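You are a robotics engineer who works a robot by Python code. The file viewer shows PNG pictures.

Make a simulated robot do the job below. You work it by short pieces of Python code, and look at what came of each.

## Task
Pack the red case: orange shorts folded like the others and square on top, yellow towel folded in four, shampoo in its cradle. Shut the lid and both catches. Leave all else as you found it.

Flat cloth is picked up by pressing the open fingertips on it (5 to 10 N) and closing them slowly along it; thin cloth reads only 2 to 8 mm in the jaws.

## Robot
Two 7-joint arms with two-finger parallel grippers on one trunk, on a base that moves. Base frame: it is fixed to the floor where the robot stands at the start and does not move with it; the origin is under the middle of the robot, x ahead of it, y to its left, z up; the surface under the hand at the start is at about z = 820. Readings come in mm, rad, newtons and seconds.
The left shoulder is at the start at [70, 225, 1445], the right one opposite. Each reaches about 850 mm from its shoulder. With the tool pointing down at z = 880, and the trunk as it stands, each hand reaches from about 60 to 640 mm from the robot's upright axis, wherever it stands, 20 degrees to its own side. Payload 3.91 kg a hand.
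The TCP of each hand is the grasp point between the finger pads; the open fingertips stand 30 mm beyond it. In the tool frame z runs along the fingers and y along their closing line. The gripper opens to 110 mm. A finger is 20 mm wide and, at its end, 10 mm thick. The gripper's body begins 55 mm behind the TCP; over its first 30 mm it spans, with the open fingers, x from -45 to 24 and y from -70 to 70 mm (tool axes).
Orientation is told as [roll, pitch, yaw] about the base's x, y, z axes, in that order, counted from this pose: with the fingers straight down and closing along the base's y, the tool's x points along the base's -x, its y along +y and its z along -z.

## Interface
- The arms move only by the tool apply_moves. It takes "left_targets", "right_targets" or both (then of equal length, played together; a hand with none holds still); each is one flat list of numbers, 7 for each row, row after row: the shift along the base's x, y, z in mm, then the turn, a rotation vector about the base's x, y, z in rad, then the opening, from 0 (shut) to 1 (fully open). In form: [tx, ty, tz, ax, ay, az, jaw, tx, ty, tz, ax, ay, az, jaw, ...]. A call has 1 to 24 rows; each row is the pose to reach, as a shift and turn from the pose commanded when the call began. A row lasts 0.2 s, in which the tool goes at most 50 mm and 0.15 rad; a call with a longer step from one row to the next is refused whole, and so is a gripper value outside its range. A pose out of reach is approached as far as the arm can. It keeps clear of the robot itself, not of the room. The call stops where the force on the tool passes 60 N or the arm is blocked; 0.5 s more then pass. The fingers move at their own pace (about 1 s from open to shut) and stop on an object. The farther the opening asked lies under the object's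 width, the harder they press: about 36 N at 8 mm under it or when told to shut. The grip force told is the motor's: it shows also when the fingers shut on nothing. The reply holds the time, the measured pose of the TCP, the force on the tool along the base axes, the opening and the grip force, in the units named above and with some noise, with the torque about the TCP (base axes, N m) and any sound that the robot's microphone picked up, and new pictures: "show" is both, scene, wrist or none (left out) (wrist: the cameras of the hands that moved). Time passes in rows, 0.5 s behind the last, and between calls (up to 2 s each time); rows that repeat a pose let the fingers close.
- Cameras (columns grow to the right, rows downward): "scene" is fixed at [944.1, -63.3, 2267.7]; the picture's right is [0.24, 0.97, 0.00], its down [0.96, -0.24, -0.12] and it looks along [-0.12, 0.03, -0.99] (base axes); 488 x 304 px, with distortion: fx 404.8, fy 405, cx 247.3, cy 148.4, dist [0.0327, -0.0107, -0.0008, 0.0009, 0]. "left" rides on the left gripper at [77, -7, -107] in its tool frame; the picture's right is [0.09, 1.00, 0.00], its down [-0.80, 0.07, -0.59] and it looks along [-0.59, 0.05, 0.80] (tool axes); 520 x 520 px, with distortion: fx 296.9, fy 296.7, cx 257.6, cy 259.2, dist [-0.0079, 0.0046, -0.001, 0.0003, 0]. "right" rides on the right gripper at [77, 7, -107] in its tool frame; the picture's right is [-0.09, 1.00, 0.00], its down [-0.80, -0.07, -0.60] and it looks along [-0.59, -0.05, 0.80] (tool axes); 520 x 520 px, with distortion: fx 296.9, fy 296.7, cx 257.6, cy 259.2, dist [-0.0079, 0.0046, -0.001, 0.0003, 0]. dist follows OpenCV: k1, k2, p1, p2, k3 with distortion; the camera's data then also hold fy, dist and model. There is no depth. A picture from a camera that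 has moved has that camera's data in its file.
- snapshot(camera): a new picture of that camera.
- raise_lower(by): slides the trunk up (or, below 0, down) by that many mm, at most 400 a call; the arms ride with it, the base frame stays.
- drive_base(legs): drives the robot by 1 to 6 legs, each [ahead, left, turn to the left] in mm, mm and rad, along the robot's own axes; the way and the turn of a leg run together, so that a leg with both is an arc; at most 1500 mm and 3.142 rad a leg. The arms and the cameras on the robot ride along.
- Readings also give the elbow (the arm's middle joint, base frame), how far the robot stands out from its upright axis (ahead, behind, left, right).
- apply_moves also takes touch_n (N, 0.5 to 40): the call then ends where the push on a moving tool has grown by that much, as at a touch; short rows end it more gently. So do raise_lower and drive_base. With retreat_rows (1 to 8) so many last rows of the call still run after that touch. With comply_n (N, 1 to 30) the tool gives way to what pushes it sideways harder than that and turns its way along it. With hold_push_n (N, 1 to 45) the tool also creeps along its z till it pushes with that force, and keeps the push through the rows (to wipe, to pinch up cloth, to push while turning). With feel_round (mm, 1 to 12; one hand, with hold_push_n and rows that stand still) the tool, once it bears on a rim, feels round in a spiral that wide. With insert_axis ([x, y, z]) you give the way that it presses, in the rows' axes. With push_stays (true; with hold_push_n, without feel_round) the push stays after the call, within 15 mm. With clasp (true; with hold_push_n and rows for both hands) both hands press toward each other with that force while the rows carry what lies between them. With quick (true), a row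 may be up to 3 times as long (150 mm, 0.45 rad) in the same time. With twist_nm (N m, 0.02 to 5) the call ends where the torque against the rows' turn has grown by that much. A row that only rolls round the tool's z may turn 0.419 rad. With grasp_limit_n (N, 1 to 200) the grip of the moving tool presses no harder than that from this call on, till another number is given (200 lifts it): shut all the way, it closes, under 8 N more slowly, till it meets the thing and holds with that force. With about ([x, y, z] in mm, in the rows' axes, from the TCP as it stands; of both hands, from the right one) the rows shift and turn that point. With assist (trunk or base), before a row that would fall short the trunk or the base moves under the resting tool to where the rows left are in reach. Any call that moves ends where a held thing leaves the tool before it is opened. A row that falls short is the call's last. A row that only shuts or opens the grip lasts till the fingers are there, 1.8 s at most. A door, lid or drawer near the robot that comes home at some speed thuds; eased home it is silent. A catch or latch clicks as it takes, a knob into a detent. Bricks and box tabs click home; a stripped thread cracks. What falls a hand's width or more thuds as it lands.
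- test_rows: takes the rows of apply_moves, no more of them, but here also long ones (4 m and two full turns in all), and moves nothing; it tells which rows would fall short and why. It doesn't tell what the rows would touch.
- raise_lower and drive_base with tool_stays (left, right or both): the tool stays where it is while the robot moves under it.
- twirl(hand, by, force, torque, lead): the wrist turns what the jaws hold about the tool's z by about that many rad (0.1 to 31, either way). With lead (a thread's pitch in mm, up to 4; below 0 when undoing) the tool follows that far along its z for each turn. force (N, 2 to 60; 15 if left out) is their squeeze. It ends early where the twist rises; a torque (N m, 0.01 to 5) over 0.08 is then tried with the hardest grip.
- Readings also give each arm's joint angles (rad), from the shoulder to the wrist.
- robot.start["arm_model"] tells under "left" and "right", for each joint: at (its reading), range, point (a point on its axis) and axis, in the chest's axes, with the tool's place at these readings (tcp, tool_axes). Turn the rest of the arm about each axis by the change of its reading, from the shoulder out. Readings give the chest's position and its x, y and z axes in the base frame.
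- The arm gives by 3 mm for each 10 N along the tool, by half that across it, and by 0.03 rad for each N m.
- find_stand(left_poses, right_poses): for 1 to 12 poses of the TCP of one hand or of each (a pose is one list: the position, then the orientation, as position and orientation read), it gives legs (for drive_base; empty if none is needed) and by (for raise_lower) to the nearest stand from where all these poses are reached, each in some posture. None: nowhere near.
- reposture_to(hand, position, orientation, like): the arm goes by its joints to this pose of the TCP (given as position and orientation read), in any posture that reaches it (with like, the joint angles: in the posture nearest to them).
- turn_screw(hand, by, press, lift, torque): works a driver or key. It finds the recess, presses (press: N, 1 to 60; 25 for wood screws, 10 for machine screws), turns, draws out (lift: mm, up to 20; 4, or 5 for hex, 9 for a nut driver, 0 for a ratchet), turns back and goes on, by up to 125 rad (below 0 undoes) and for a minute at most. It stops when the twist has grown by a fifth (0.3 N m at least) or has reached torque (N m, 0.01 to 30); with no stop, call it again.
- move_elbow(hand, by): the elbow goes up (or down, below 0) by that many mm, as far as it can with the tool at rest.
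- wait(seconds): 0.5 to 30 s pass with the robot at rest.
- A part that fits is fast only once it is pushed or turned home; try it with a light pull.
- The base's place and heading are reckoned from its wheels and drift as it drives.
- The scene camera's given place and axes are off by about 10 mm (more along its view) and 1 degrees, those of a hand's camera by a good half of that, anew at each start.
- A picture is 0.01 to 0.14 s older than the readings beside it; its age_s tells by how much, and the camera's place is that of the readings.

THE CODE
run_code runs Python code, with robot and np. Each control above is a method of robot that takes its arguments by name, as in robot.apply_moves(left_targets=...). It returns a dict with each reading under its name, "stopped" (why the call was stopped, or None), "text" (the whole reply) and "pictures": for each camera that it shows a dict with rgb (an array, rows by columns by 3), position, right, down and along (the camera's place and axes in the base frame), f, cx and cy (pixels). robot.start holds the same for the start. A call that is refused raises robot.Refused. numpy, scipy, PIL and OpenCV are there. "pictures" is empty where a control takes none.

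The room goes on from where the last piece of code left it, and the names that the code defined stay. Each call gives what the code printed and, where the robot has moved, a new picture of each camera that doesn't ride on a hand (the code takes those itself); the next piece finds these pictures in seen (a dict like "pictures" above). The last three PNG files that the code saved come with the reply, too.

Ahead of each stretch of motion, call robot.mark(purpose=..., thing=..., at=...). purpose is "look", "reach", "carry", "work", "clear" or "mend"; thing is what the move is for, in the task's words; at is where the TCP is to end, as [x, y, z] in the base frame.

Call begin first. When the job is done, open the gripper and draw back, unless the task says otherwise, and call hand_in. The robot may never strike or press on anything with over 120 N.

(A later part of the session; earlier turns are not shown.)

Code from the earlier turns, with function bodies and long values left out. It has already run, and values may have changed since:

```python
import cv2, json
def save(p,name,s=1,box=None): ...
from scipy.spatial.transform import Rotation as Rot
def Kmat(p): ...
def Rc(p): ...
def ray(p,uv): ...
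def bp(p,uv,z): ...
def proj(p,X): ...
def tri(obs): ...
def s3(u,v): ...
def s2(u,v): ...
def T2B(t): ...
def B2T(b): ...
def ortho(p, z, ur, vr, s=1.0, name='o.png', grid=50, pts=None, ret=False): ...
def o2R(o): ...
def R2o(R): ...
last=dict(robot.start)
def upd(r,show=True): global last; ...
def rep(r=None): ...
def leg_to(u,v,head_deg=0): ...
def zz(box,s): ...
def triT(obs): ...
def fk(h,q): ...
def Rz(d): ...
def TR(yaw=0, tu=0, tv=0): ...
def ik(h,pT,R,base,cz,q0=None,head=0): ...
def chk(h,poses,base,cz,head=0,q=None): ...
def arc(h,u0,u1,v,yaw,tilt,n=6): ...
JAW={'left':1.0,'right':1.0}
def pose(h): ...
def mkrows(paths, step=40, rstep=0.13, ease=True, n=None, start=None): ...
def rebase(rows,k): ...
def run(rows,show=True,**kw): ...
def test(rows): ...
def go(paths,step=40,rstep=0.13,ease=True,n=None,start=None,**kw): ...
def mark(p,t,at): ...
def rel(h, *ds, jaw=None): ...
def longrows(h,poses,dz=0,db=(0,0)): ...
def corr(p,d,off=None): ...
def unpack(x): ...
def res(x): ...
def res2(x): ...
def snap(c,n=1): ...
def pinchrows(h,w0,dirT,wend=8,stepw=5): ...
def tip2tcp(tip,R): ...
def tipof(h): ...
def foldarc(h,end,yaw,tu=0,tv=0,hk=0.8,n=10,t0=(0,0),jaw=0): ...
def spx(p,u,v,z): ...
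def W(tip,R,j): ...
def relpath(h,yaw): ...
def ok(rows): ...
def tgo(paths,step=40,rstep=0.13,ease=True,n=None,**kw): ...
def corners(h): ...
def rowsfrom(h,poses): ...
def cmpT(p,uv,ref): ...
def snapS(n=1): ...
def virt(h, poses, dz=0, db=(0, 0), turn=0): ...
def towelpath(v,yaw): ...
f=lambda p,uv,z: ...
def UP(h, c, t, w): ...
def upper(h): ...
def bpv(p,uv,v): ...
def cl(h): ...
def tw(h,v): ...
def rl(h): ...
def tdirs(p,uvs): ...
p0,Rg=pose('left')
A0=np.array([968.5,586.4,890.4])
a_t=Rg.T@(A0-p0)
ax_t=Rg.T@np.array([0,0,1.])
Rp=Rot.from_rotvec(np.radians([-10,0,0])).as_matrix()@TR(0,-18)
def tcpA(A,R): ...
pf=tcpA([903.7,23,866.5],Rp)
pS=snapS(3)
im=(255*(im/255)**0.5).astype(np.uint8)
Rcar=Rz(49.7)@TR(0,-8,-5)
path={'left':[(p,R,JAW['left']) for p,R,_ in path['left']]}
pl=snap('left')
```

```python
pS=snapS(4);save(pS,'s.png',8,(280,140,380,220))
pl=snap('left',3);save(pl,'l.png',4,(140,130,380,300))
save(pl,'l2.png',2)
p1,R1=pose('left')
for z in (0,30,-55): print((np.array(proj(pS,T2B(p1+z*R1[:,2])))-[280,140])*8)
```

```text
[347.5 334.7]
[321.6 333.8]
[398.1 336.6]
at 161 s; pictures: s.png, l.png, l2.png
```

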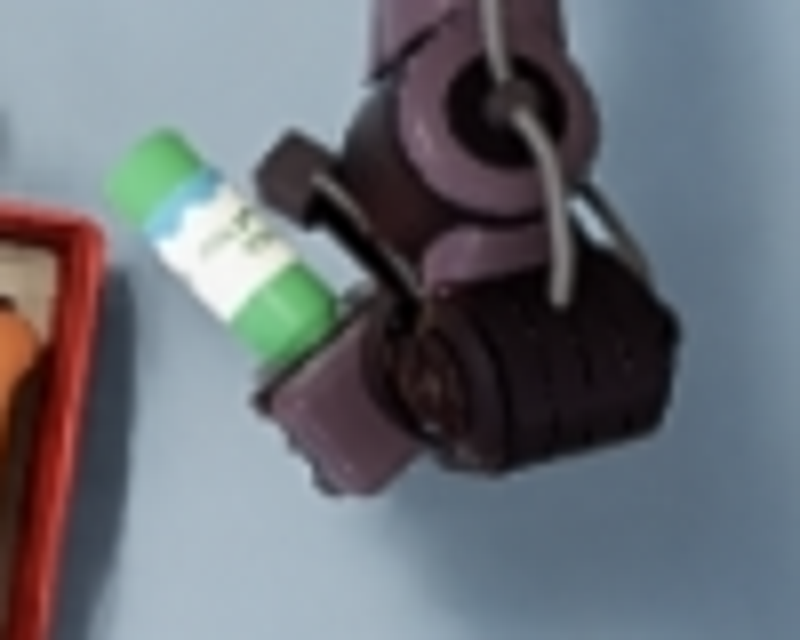

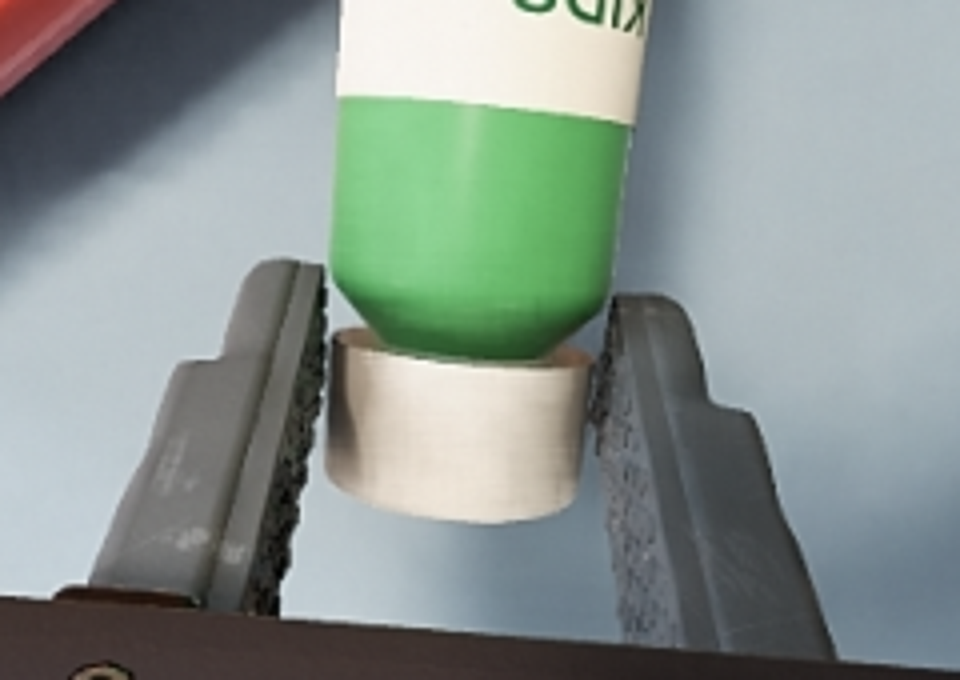

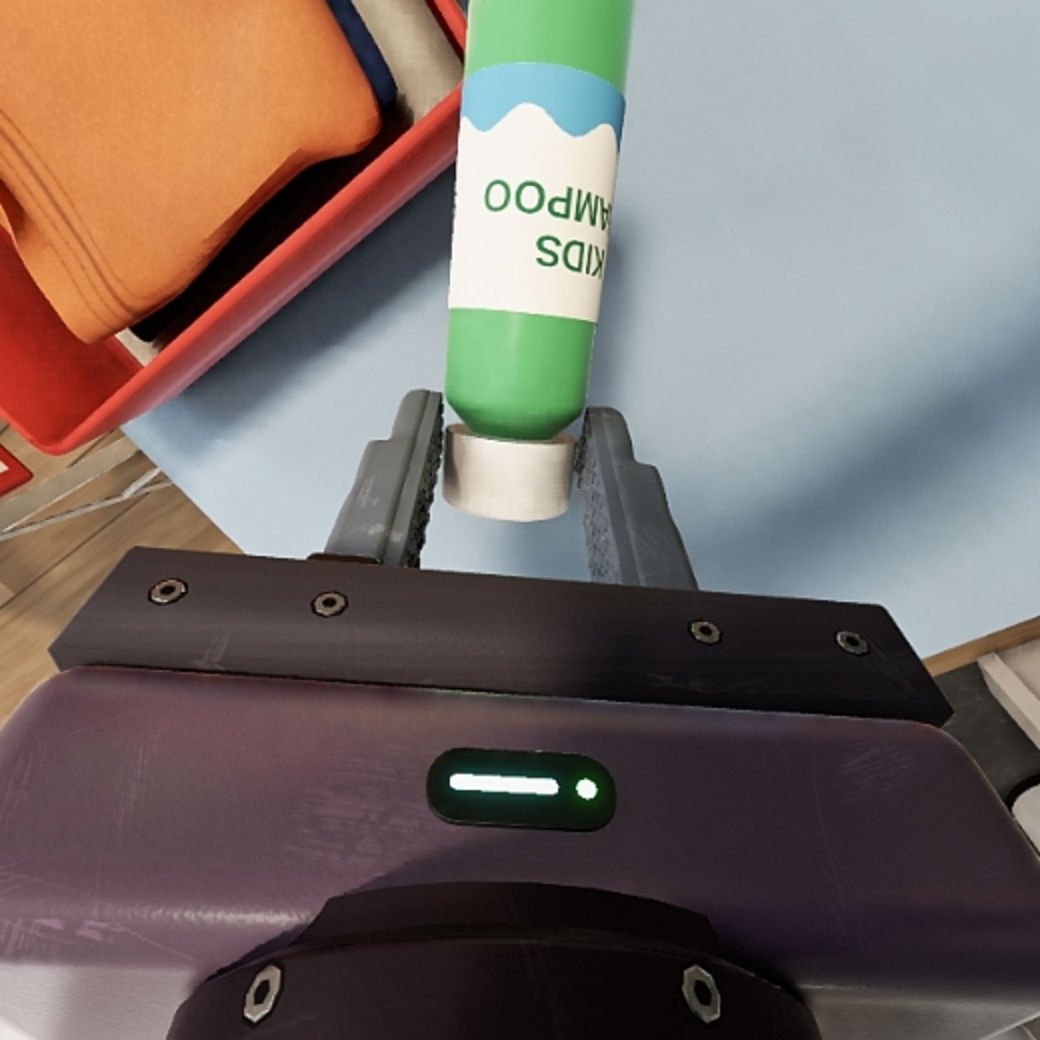

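```python
def ray(p,uv):
    K=np.array([[p['f'],0,p['cx']],[0,p['fy'],p['cy']],[0,0,1.]])
    x=cv2.undistortPoints(np.array([[uv]],float),K,np.array(p['dist'],float))[0,0]
    d=np.array([x[0],x[1],1.])@Rc(p);return B2T(p['position']),B2T(d/np.linalg.norm(d))
g=pl['rgb'].astype(int)
for y in (3,15,25,165,175,185,192):
    row=g[y,205:335];gm=(row[:,1]-np.maximum(row[:,0],row[:,2]))
    idx=np.where(gm>14)[0]+205;print(y,idx.min(),idx.max(),gm[idx.min()-205-2:idx.min()-205+2],gm[idx.max()-205-1:idx.max()-205+3])
```

```text
3 234 316 [ 1 10 16 22] [32 23 12  3]
15 235 315 [-47   4  33  46] [29 18  8  0]
25 234 314 [-41  -5  26  43] [27 16  5 -1]
165 223 296 [-4  0 16 39] [41 27 11 -2]
175 223 295 [-1  9 29 50] [40 24  8 -4]
185 222 294 [-3  4 20 42] [36 20  5 -5]
192 222 293 [-1  9 30 50] [33 18  5 -5]
at 161 s; pictures: none, as the robot has not moved
```

```python
from scipy.optimize import least_squares
edges=[(233.8,3),(316.2,3),(234.5,15),(315.2,15),(233.7,25),(314.1,25),(223.2,165),(296.3,165),(222.7,175),(295.2,175),(221.9,185),(294.0,185),(221.6,192),(292.9,192)]
def fitb(pl,edges,p1,R1,Rb=19):
    def res(x):
        a=p1+R1@np.array([0,x[2],x[0]]);d=R1@np.array([np.cos(x[1]),x[3],np.sin(x[1])]);out=[]
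        for uv in edges:
            o,r_=ray(pl,uv);n=np.cross(r_,d);n/=np.linalg.norm(n);out.append(abs((a-o)@n)-Rb)
        return out
    s=least_squares(res,[22,0.3,0,0]);return s
for Rb in (18.5,19,19.5):
    s=fitb(pl,edges,p1,R1,Rb);x=s.x;print(Rb,np.round(x,3).tolist(),np.degrees(x[1]),np.abs(s.fun).max())
    a=p1+R1@np.array([0,x[2],x[0]]);d=R1@np.array([np.cos(x[1]),x[3],np.sin(x[1])]);d/=np.linalg.norm(d)
    print(' dir T',np.round(d,2).tolist())
    # scene ends
    for uv in [(135,158),(305,335)]:
        o,r_=ray(pS,(uv[0]/8+280-0.5,uv[1]/8+140-0.5));M=np.c_[d,-r_];t=np.linalg.lstsq(M,o-a,rcond=None)[0];print('  scene s',t[0],np.linalg.norm(a+t[0]*d-o-t[1]*r_))
    # wrist features on the near surface
    for nm,uv in [('blue start',(545,67)),('label top',(524,313)),('cap bottom',(510,440)),('cap top',(505,521))]:
        o,r_=ray(pl,s2(*uv));w=o-a;wp=w-(w@d)*d;rp=r_-(r_@d)*d
        tt=np.roots([rp@rp,2*wp@rp,wp@wp-Rb**2]).real.min();print('  ',nm,round((o+tt*r_-a)@d,1))
# standing picture for reference
class _:pass
Rrel=R1@Rg.T
for nm,uv in [('base',(540,130)),('blue start',(530,256)),('label top',(512,478))]:
    o,r_=ray(pl,s2(*uv));o=R1.T@(o-p1);r_=R1.T@r_;d=-ax_t;w=o-a_t;wp=w-(w@d)*d;rp=r_-(r_@d)*d
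    tt=np.roots([rp@rp,2*wp@rp,wp@wp-19**2]).real.min();print('standing',nm,round((o+tt*r_-a_t)@d,1))
```

```text
18.5 [23.571, 0.407, -0.097, 0.005] 23.342023700942434 0.4253095544038068
 dir T [-0.61, -0.75, -0.27]
  scene s 107.32554228747475 5.077989674934083
  scene s 7.9617291001894825 6.422118640585867
   blue start 79.5
   label top 31.1
   cap bottom 2.5
   cap top -17.3
19 [28.258, 0.407, 0.042, 0.005] 23.342023823043192 0.4368044234508801
 dir T [-0.61, -0.75, -0.27]
  scene s 106.56240655878841 4.160527314512703
  scene s 6.872528174356489 5.5090700393839995
   blue start 79.4
   label top 29.7
   cap bottom 0.2
   cap top -20.1
19.5 [32.945, 0.407, 0.181, 0.005] 23.342023799382577 0.44829927090843213
 dir T [-0.61, -0.75, -0.27]
  scene s 105.7992707374494 3.2430649779674265
  scene s 5.783327213590686 4.596021432591131
   blue start 79.2
   label top 28.2
   cap bottom -2.1
   cap top -22.9
standing base 67.8
standing blue start 44.7
standing label top -3.9
at 161 s; pictures: none, as the robot has not moved
```

```python
a_t2=np.array([0,0,27.]);YB=49.7
Rl=Rz(YB)@TR(0,-21.5)
d_t2=np.array([np.cos(0.407),0,np.sin(0.407)]);print(Rl@d_t2*100)
pt=np.array([800,600,837.5])-Rl@a_t2;print(pt)
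mark('mend','shampoo',pt)
path={'left':[(np.array([812,585,925.]),Rz(YB)@TR(0,-17,-1),0.0),(pt+[0,0,14],Rl,0.0),(pt,Rl,0.0)]}
rows=mkrows(path,step=28,rstep=0.1);print(len(rows['left']))
assert ok(rows)
r=run(rows)
pl=snap('left');save(pl,'l.png',2)
```

```text
[-64.6 -76.2  -3.2]
[806.4 607.5 862.6]
8
rows 8
t=163.1 stopped=None
 left T[806.7 608.1 864.6] z[-0.23, -0.28, -0.93] y[-0.76, 0.64, 0.0] F[-0.9  1.4  5. ] open 38.1 grip 18.1 q[0.4, 0.01, 0.45, 0.88, 0.21, -1.58, 0.27]
 right T[ 852.8   89.4 1030.7] z[0.18, -0.0, -0.98] y[0.98, 0.0, 0.18] F[ 0.3  0.2 -0.2] open 42.9 grip 0.0 q[0.15, 0.03, -0.15, 1.68, 0.36, -1.65, 1.35]
 base T[336.  295.4] head -0.3 chest z 1444
  > left joints allow a turn about the tool's z of: [4.712, -3.84]
at 163 s; pictures: scene, l.png
```

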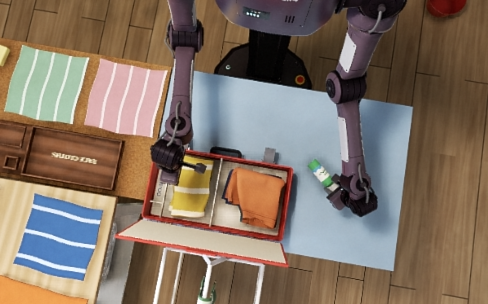

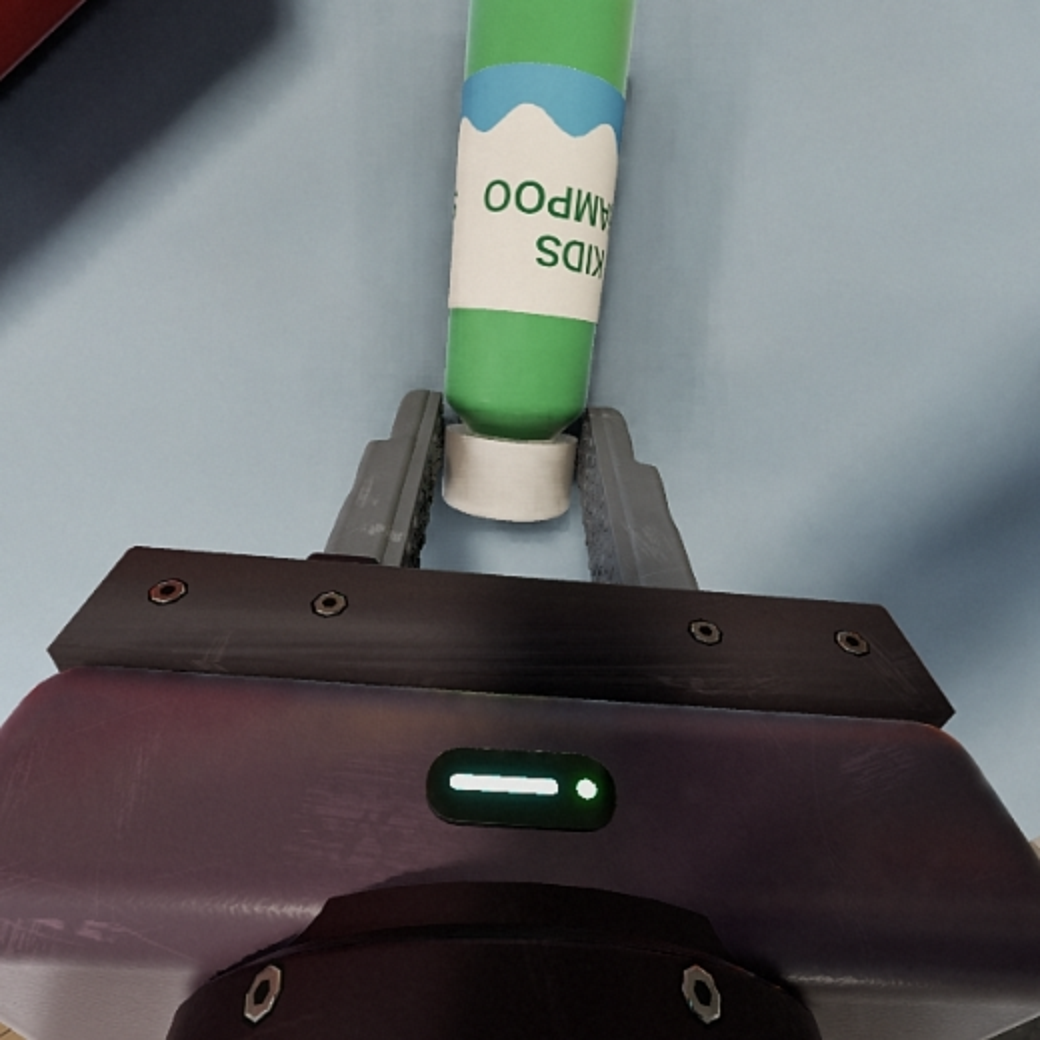

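```python
print(last['left_torque'])
p2,R2=pose('left');a2=p2+R2@a_t2
dirb=Rz(YB)@np.array([-1.,0,0])
Ag=a2+45*dirb;Ag[2]=839
Rr=Rz(YB)@TR(0,10)
pg=Ag-15*Rr[:,2];print(pg)
mark('mend','shampoo',pg)
r=run({'left':rel('left',(0,0,1.5,0.46),(0,0,1.5,0.46),(0,0,1.5,0.46))},show=False)
rep()
pl=snap('left');save(pl,'l0.png',1)
mid=(pose('left')[0]+pg)/2+[0,0,3]
r=tgo({'left':[(mid,Rz(YB)@TR(0,-6),0.47),(pg,Rr,0.47)]},step=25,rstep=0.12)
pl=snap('left');save(pl,'l.png',2)
```

```text
[-0.04, 0.22, 0.06]
[769.6 564.2 853.8]
t=164.5 stopped=None
 left T[806.7 607.4 863.7] z[-0.24, -0.28, -0.93] y[-0.76, 0.64, 0.0] F[-2.2  0.6  1.1] open 50.2 grip 0.0 q[0.4, 0.0, 0.45, 0.88, 0.21, -1.58, 0.27]
 right T[ 853.6   89.7 1030.6] z[0.17, -0.0, -0.98] y[0.98, 0.0, 0.17] F[-0.1  0.1  0.2] open 42.9 grip 0.2 q[0.15, 0.03, -0.15, 1.68, 0.36, -1.65, 1.35]
 base T[336.  295.4] head -0.3 chest z 1444
  > left joints allow a turn about the tool's z of: [4.712, -3.84]
rows 7
t=166.4 stopped=None
 left T[769.3 563.4 854.9] z[0.11, 0.13, -0.98] y[-0.76, 0.65, -0.0] F[0.5 1.9 1. ] open 50.2 grip 0.0 q[-0.07, -0.04, -0.0, 1.41, 0.47, -1.19, 0.42]
 right T[ 853.7   89.3 1030.5] z[0.17, -0.0, -0.98] y[0.98, -0.0, 0.17] F[0.2 0.4 0.4] open 42.9 grip 0.0 q[0.15, 0.03, -0.15, 1.67, 0.36, -1.65, 1.35]
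 base T[336.  295.4] head -0.3 chest z 1444
  > left joints allow a turn about the tool's z of: [6.283, -0.524]
at 166 s; pictures: scene, l0.png, l.png
```

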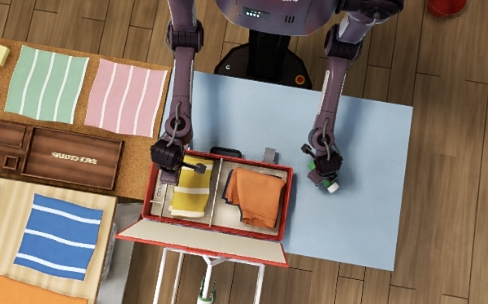

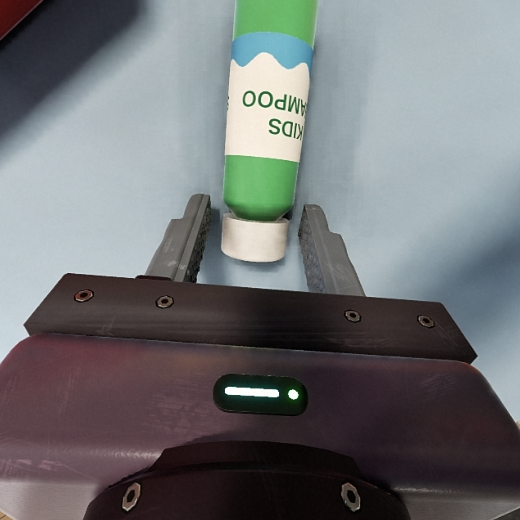

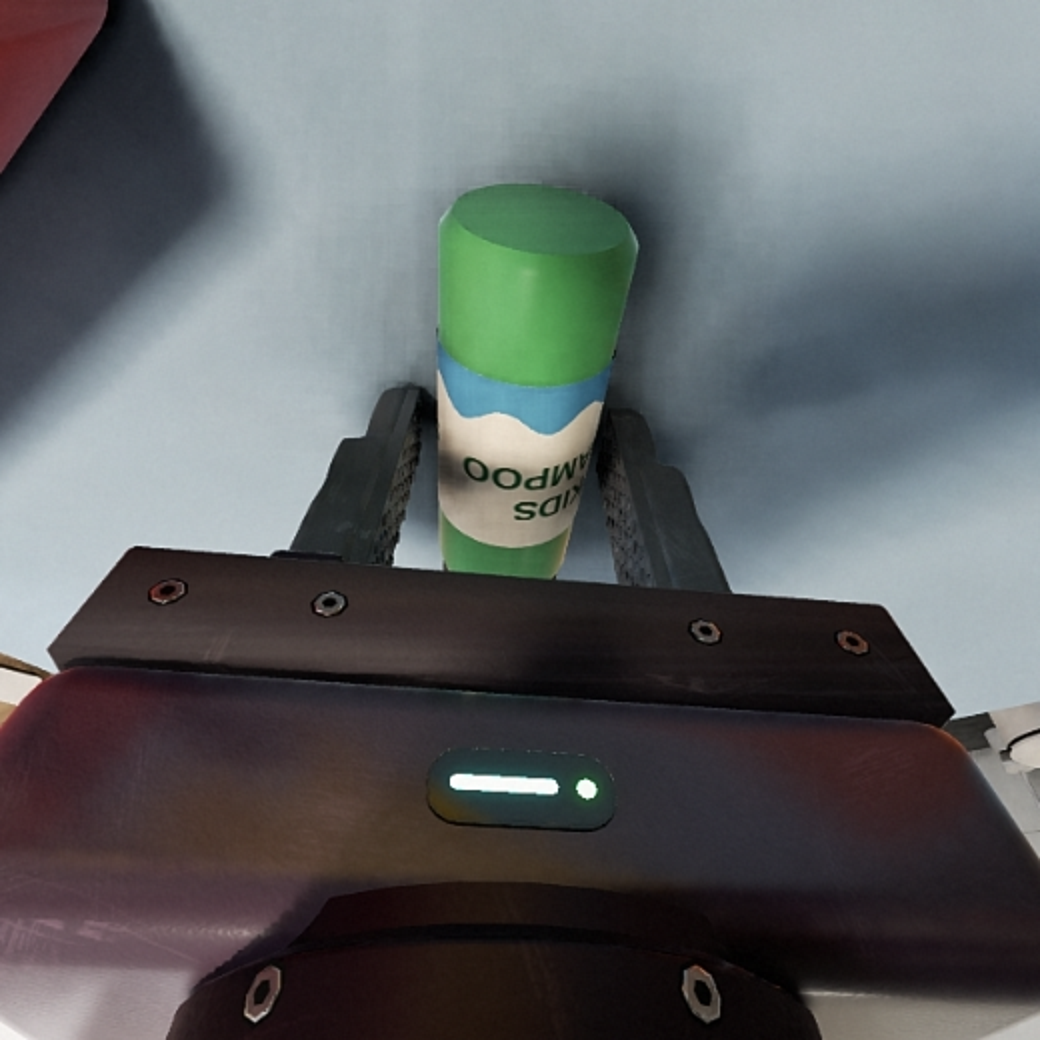

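```python
mark('mend','shampoo',pg)
r=run({'left':rel('left',(0,0,0,0.0))},grasp_limit_n=32)
plg=snap('left',2);save(plg,'l0.png',2)
```

```text
rows 1
t=168.1 stopped=None
 left T[769.  563.6 854.7] z[0.11, 0.13, -0.98] y[-0.76, 0.65, 0.0] F[2.1 0.5 3. ] open 37.8 grip 31.7 q[-0.06, -0.04, -0.0, 1.4, 0.47, -1.19, 0.42]
 right T[ 853.3   89.1 1030.7] z[0.18, -0.0, -0.98] y[0.98, -0.0, 0.18] F[0.3 0.6 0.5] open 42.9 grip 0.1 q[0.15, 0.03, -0.15, 1.67, 0.36, -1.65, 1.35]
 base T[336.  295.4] head -0.5 chest z 1444
  > left joints allow a turn about the tool's z of: [6.283, -0.524]
at 168 s; pictures: scene, l0.png
```

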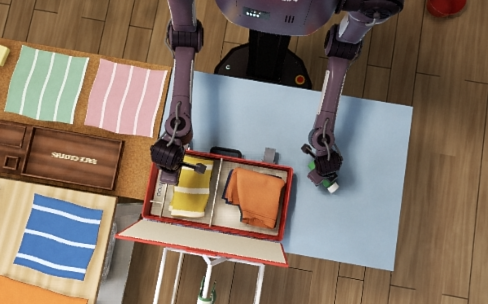

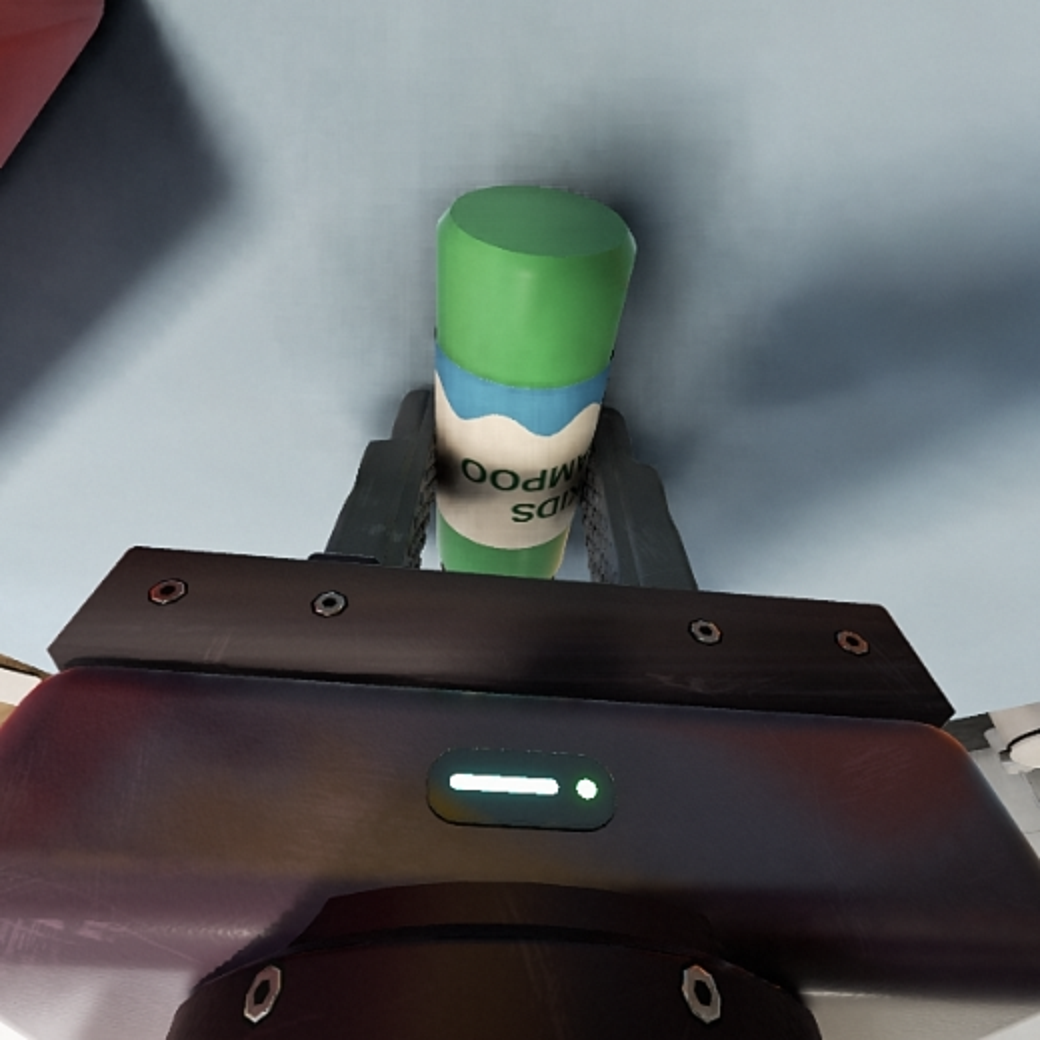

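```python
p3,R3=pose('left')
Rp=Rot.from_rotvec(np.radians([-10,0,0])).as_matrix()@TR(0,10)
pf=np.array([891,25,866.5])-15.5*Rp[:,2];print(pf)
for base,head in [((375,295),-30),((375,295),-35),((375,295),-40),((360,295),-40),((336,295),-45)]:
    print(base,head)
    P=[(pf+[-20,40,120],Rp),(pf+[0,10,70],Rp),(pf+[0,-15,-20],Rp)]
    chk('left',P,base,1444,head)
    print(ok({'left':virt('left',P,dz=0,db=(base[0]-336,base[1]-295.4),turn=head+0.5)}))
```

```text
[888.3  27.7 881.5]
(375, 295) -30
l [ 868.3   67.7 1001.5] err 0.0 0.000 [0.26, -0.1, -0.41, 1.41, 0.22, -1.45, 0.74] elbow [ 613.  381. 1162.]
l [888.3  37.7 951.5] err 0.0 0.000 [0.41, -0.09, -0.42, 1.09, -0.17, -1.26, 1.13] elbow [ 652.  364. 1179.]
l [888.3  12.7 861.5] err 0.0 0.000 [0.68, -0.19, -0.57, 0.41, -0.22, -0.84, 1.31] elbow [ 689.  306. 1229.]
True
(375, 295) -35
l [ 868.3   67.7 1001.5] err 0.0 0.000 [0.2, -0.06, -0.35, 1.49, 0.32, -1.46, 0.66] elbow [ 614.  379. 1156.]
l [888.3  37.7 951.5] err 0.0 0.000 [0.33, -0.06, -0.33, 1.2, -0.03, -1.29, 0.99] elbow [ 644.  360. 1168.]
l [888.3  12.7 861.5] err 0.0 0.000 [0.55, -0.07, -0.5, 0.65, -0.21, -0.93, 1.3] elbow [ 687.  322. 1200.]
True
(375, 295) -40
l [ 868.3   67.7 1001.5] err 0.0 0.000 [0.15, -0.03, -0.28, 1.57, 0.4, -1.48, 0.6] elbow [ 615.  378. 1151.]
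l [888.3  37.7 951.5] err 0.0 0.000 [0.25, -0.04, -0.24, 1.3, 0.07, -1.32, 0.88] elbow [ 638.  356. 1160.]
l [888.3  12.7 861.5] err 0.0 0.000 [0.44, -0.02, -0.36, 0.82, -0.13, -1.0, 1.18] elbow [ 678.  328. 1181.]
True
(360, 295) -40
l [ 868.3   67.7 1001.5] err 0.0 0.000 [0.18, -0.04, -0.24, 1.53, 0.36, -1.47, 0.59] elbow [ 605.  371. 1153.]
l [888.3  37.7 951.5] err 0.0 0.000 [0.29, -0.04, -0.2, 1.26, 0.04, -1.31, 0.88] elbow [ 631.  351. 1163.]
l [888.3  12.7 861.5] err 0.0 0.000 [0.48, -0.02, -0.34, 0.76, -0.14, -0.98, 1.17] elbow [ 672.  320. 1188.]
True
(336, 295) -45
l [ 868.3   67.7 1001.5] err 0.0 0.000 [0.17, -0.03, -0.09, 1.55, 0.37, -1.47, 0.53] elbow [ 590.  356. 1152.]
l [888.3  37.7 951.5] err 0.0 0.000 [0.27, -0.02, -0.06, 1.28, 0.08, -1.31, 0.78] elbow [ 613.  336. 1162.]
l [888.3  12.7 861.5] err 0.0 0.000 [0.44, 0.01, -0.17, 0.8, -0.08, -0.99, 1.03] elbow [ 652.  309. 1183.]
True
at 168 s; pictures: scene
```

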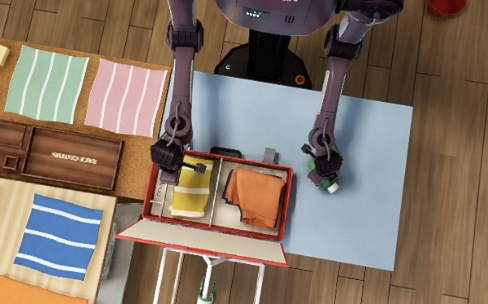

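```python
pre=np.array([800,515,985.])
mark('carry','shampoo',pre)
r=tgo({'left':[(p3+[0,0,45],R3,0.0),(np.array([778,553,950.]),Rz(46)@TR(0,10),0.0),(pre,Rz(38)@TR(0,10,-3),0.0)]},step=30,rstep=0.1)
pl=snap('left',2);save(pl,'l.png',2)
```

```text
rows 7
t=170.0 stopped=None
 left T[800.4 515.9 985. ] z[0.17, 0.06, -0.98] y[-0.61, 0.79, -0.06] F[ 0.3  0.9 -0.3] open 37.8 grip 32.2 q[-0.03, 0.1, -0.21, 1.75, 0.54, -1.54, 0.36]
 right T[ 853.7   89.4 1030.6] z[0.18, -0.0, -0.98] y[0.98, -0.0, 0.18] F[0.3 0.6 0.9] open 42.9 grip 0.0 q[0.15, 0.03, -0.15, 1.67, 0.36, -1.65, 1.35]
 base T[336.  295.4] head -0.3 chest z 1444
  > left joints allow a turn about the tool's z of: [5.061, -3.491]
at 170 s; pictures: scene, l.png
```

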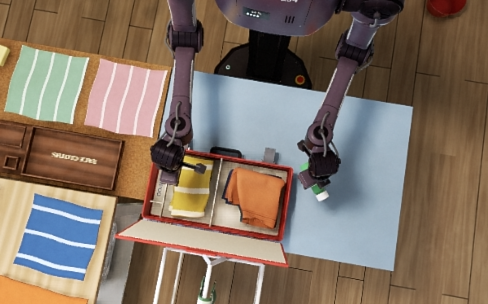

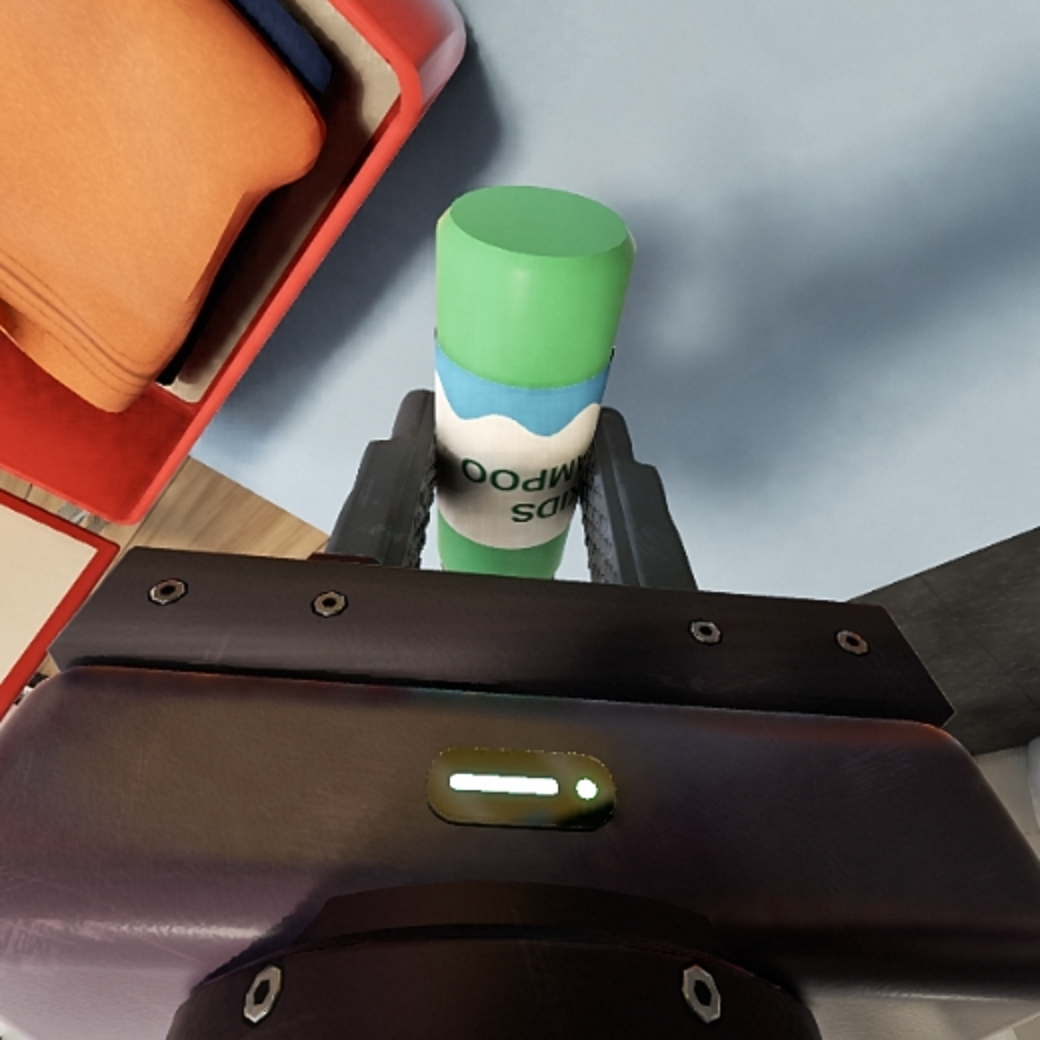

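```python
mark('carry','shampoo',[877,214,985])
r=upd(robot.drive_base(legs=[leg_to(370,295,-35)]))
pl=snap('left',2);save(pl,'l.png',2)
pr=snap('right',2);save(pr,'r.png',1.5)
```

```text
t=172.3 stopped=None
 left T[875.7 206.2 984.9] z[0.18, -0.05, -0.98] y[-0.04, 1.0, -0.06] F[ 0.5 -0.1  0.3] open 37.8 grip 32.0 q[-0.04, 0.1, -0.21, 1.75, 0.54, -1.54, 0.36]
 right T[ 673.2 -172.5 1031. ] z[0.14, -0.1, -0.98] y[0.8, -0.57, 0.18] F[-0.4  0.1  1.3] open 42.9 grip 0.3 q[0.15, 0.03, -0.15, 1.67, 0.36, -1.65, 1.35]
 base T[368.6 297.9] head -35.6 chest z 1444
at 172 s; pictures: scene, l.png, r.png
```

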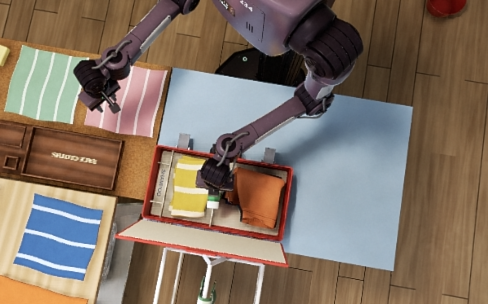

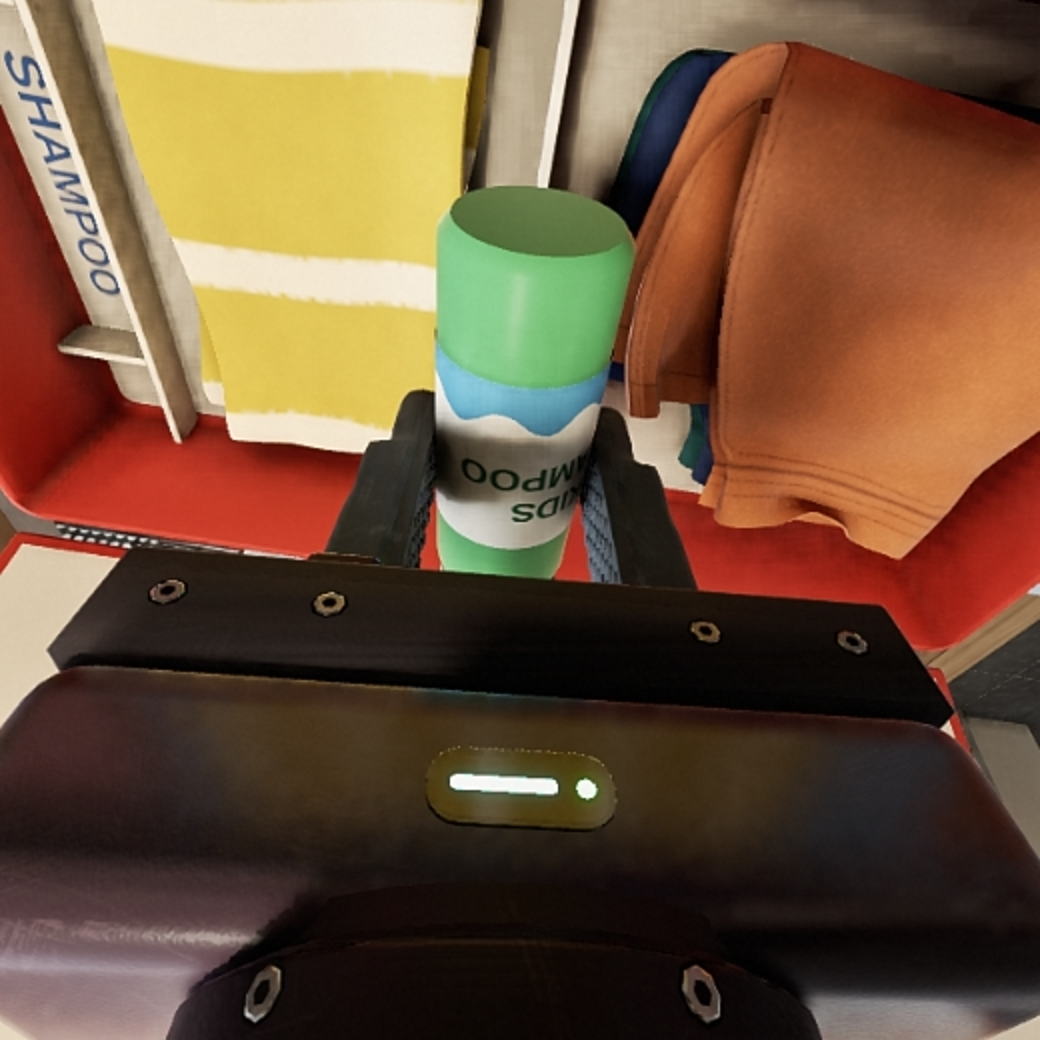

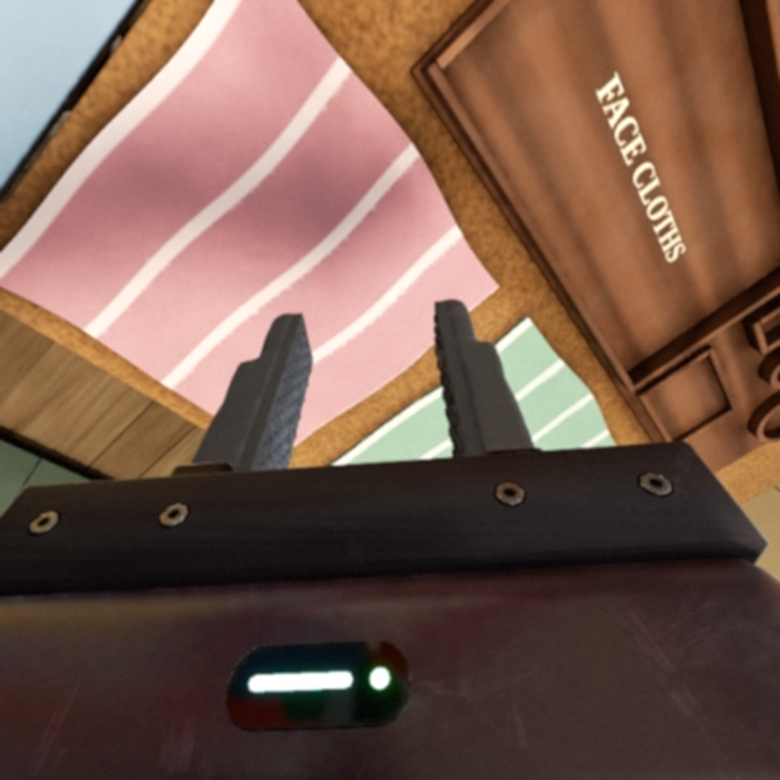

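```python
plA=pl;pA,RA=pose('left')
a3=R3.T@(np.array([p3[0],p3[1],0])+np.array([0,0,p3[2]])+R3[:,2]*((p3[2]-839)/-R3[2,2])-p3);print('a3',a3)
d3=R3.T@np.r_[R3[:2,0]/np.linalg.norm(R3[:2,0]),0];print(d3*100)
a=pA+RA@a3;d=RA@d3
o,r_=ray(pl,s2(539,222));t=np.linalg.lstsq(np.c_[d,-r_],o-a,rcond=None)[0];print('base centre s',t[0],a+t[0]*d-o-t[1]*r_)
for nm,uv,Rb in [('blue start',(533,388),19.3),('label top',(506,549),19.3),('base top rim',(537,257),16.5)]:
    o,r_=ray(pl,s2(*uv));w=o-a;wp=w-(w@d)*d;rp=r_-(r_@d)*d
    tt=np.roots([rp@rp,2*wp@rp,wp@wp-Rb**2]).real.min();print('  ',nm,round((o+tt*r_-a)@d,1))
ortho(pl,849,(780,1020),(-40,220),4,'o.png',grid=20)
```

```text
a3 [ 0.   0.  15.9]
[ 98.5  -0.  -17.4]
base centre s 58.35853827455243 [ 0.  -1.1  0. ]
   blue start 34.9
   label top -13.3
   base top rim 58.8
at 172 s; pictures: o.png
```

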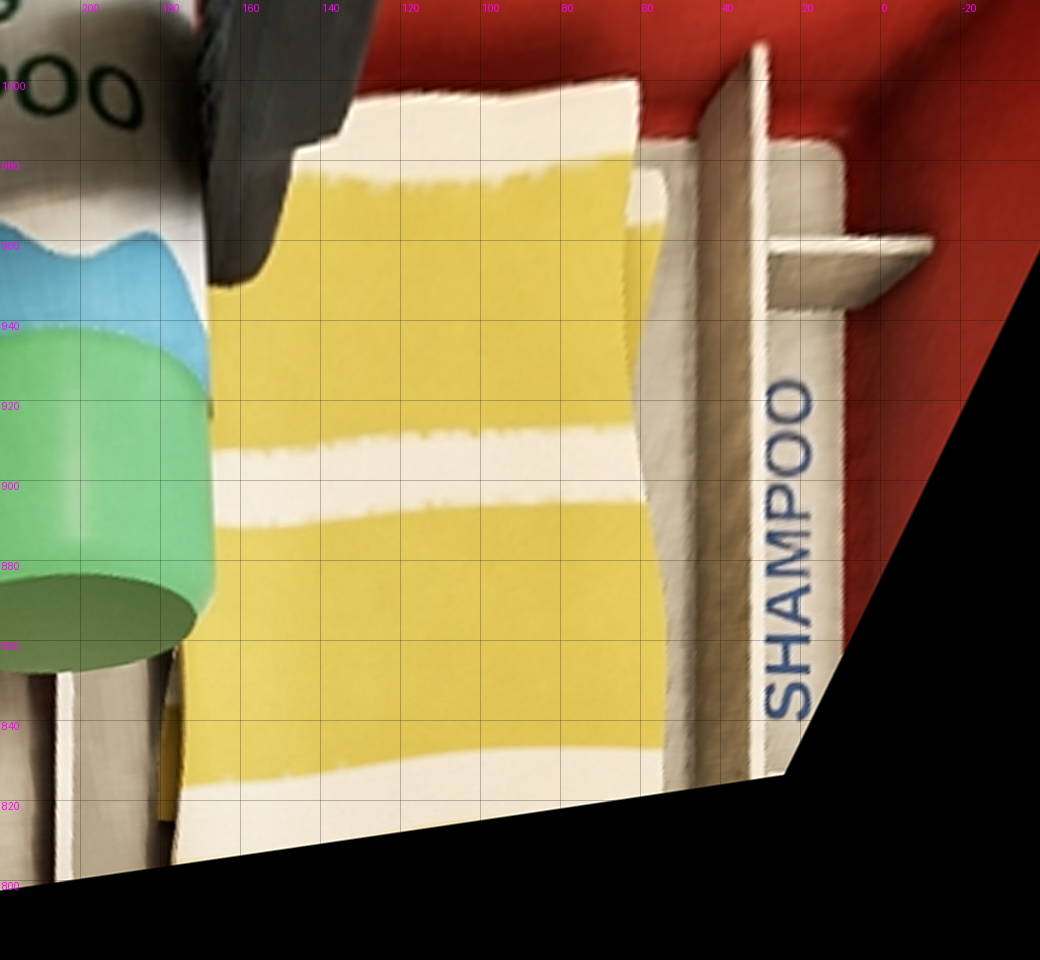

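```python
def tA(A,R): return np.array(A,float)-R@a3
print(Rp@d3*100)
mark('carry','shampoo',tA([888.7,23,866.5],Rp))
r=tgo({'left':[(tA([886,90,962],Rp),Rp,0.0),(tA([888.7,36,935],Rp),Rp,0.0),(tA([888.7,29,912],Rp),Rp,0.0)]},step=35,rstep=0.1)
pl=snap('left',2);save(pl,'l.png',2);plB=pl
ortho(pl,849,(780,1020),(-60,120),4,'o.png',grid=20)
pS=snapS(4);save(pS,'s.png',7,(125,125,235,245))
```

```text
[-100.    0.    0.]
rows 8
t=175.0 stopped=None
 left T[885.2  30.2 927. ] z[0.18, -0.17, -0.97] y[0.0, 0.99, -0.17] F[0.2 0.6 0.3] open 37.8 grip 31.4 q[0.31, -0.13, -0.26, 1.14, 0.22, -1.22, 0.7]
 right T[ 672.9 -174.  1030.4] z[0.14, -0.1, -0.98] y[0.8, -0.57, 0.17] F[-0.4 -0.4  1.4] open 42.9 grip 0.1 q[0.15, 0.03, -0.15, 1.68, 0.36, -1.64, 1.35]
 base T[368.6 297.9] head -35.6 chest z 1445
  > left joints allow a turn about the tool's z of: [6.283, 0.0]
at 175 s; pictures: scene, l.png, o.png, s.png
```

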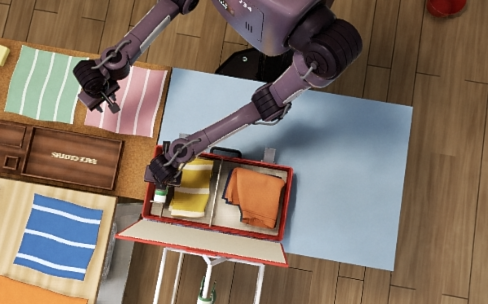

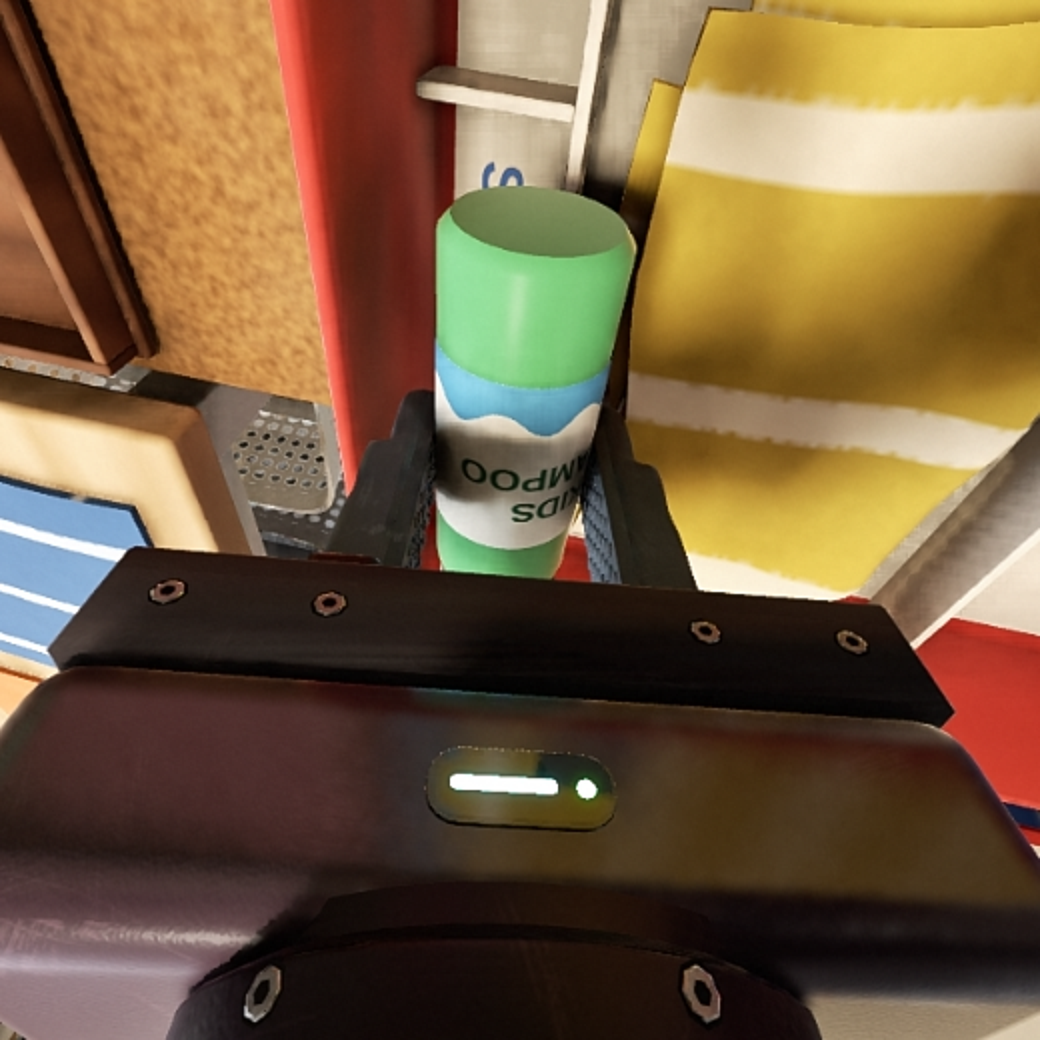

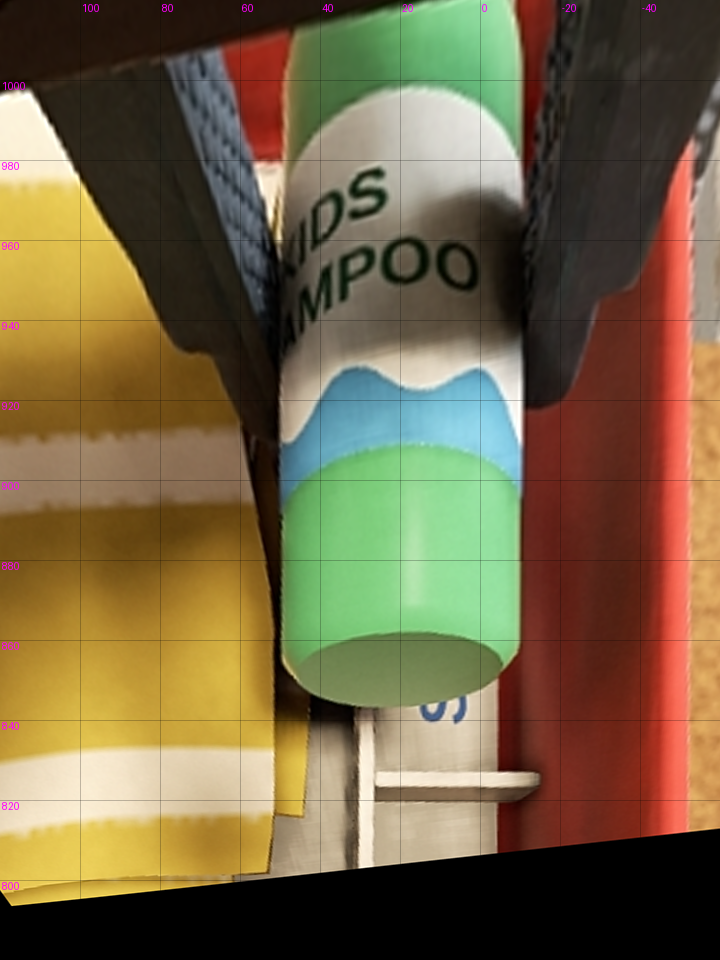

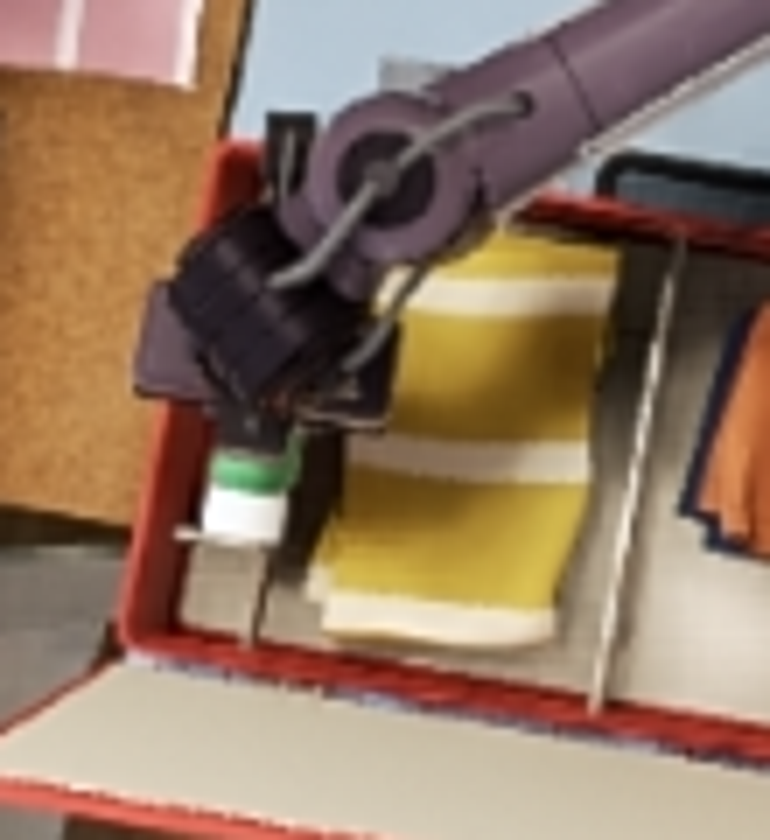

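```python
mark('carry','shampoo',tA([889,21.5,865],Rp))
Rn=pose('left')[1]
r=tgo({'left':[(tA([889,22.5,885],Rn),Rn,0.0),(tA([889,21.5,872],Rn),Rn,0.0),(tA([889,21.5,863],Rn),Rn,0.0)]},step=8,touch_n=6)
p,R=pose('left');print('A',p+R@a3)
pl=snap('left',2);save(pl,'l.png',2)
ortho(pl,848,(780,1020),(-60,120),4,'o.png',grid=20)
pS=snapS(4);save(pS,'s.png',7,(125,125,235,245))
```

```text
rows 8
t=177.8 stopped=stopped in row 8 (left hand): the force on the tool changed by as much as was asked; the commanded pose now lies on the row's line, as far along as the tool got
 left T[887.3  23.4 883.9] z[0.17, -0.17, -0.97] y[0.0, 0.99, -0.17] F[0.2 1.1 1.1] open 37.8 grip 31.4 q[0.38, -0.14, -0.25, 0.93, 0.14, -1.08, 0.79]
 right T[ 673.3 -174.2 1030.4] z[0.14, -0.1, -0.98] y[0.8, -0.57, 0.18] F[-0.4 -0.1  1. ] open 42.9 grip 0.0 q[0.15, 0.03, -0.15, 1.68, 0.36, -1.65, 1.35]
 base T[368.6 297.9] head -35.6 chest z 1444
  > left joints allow a turn about the tool's z of: [6.283, 0.0]
  > stopped in row 8 (left hand): the force on the tool changed by as much as was asked; the commanded pose now lies on the row's line, as far along as the tool got
A [890.1  20.7 868.4]
at 178 s; pictures: scene, l.png, o.png, s.png
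```

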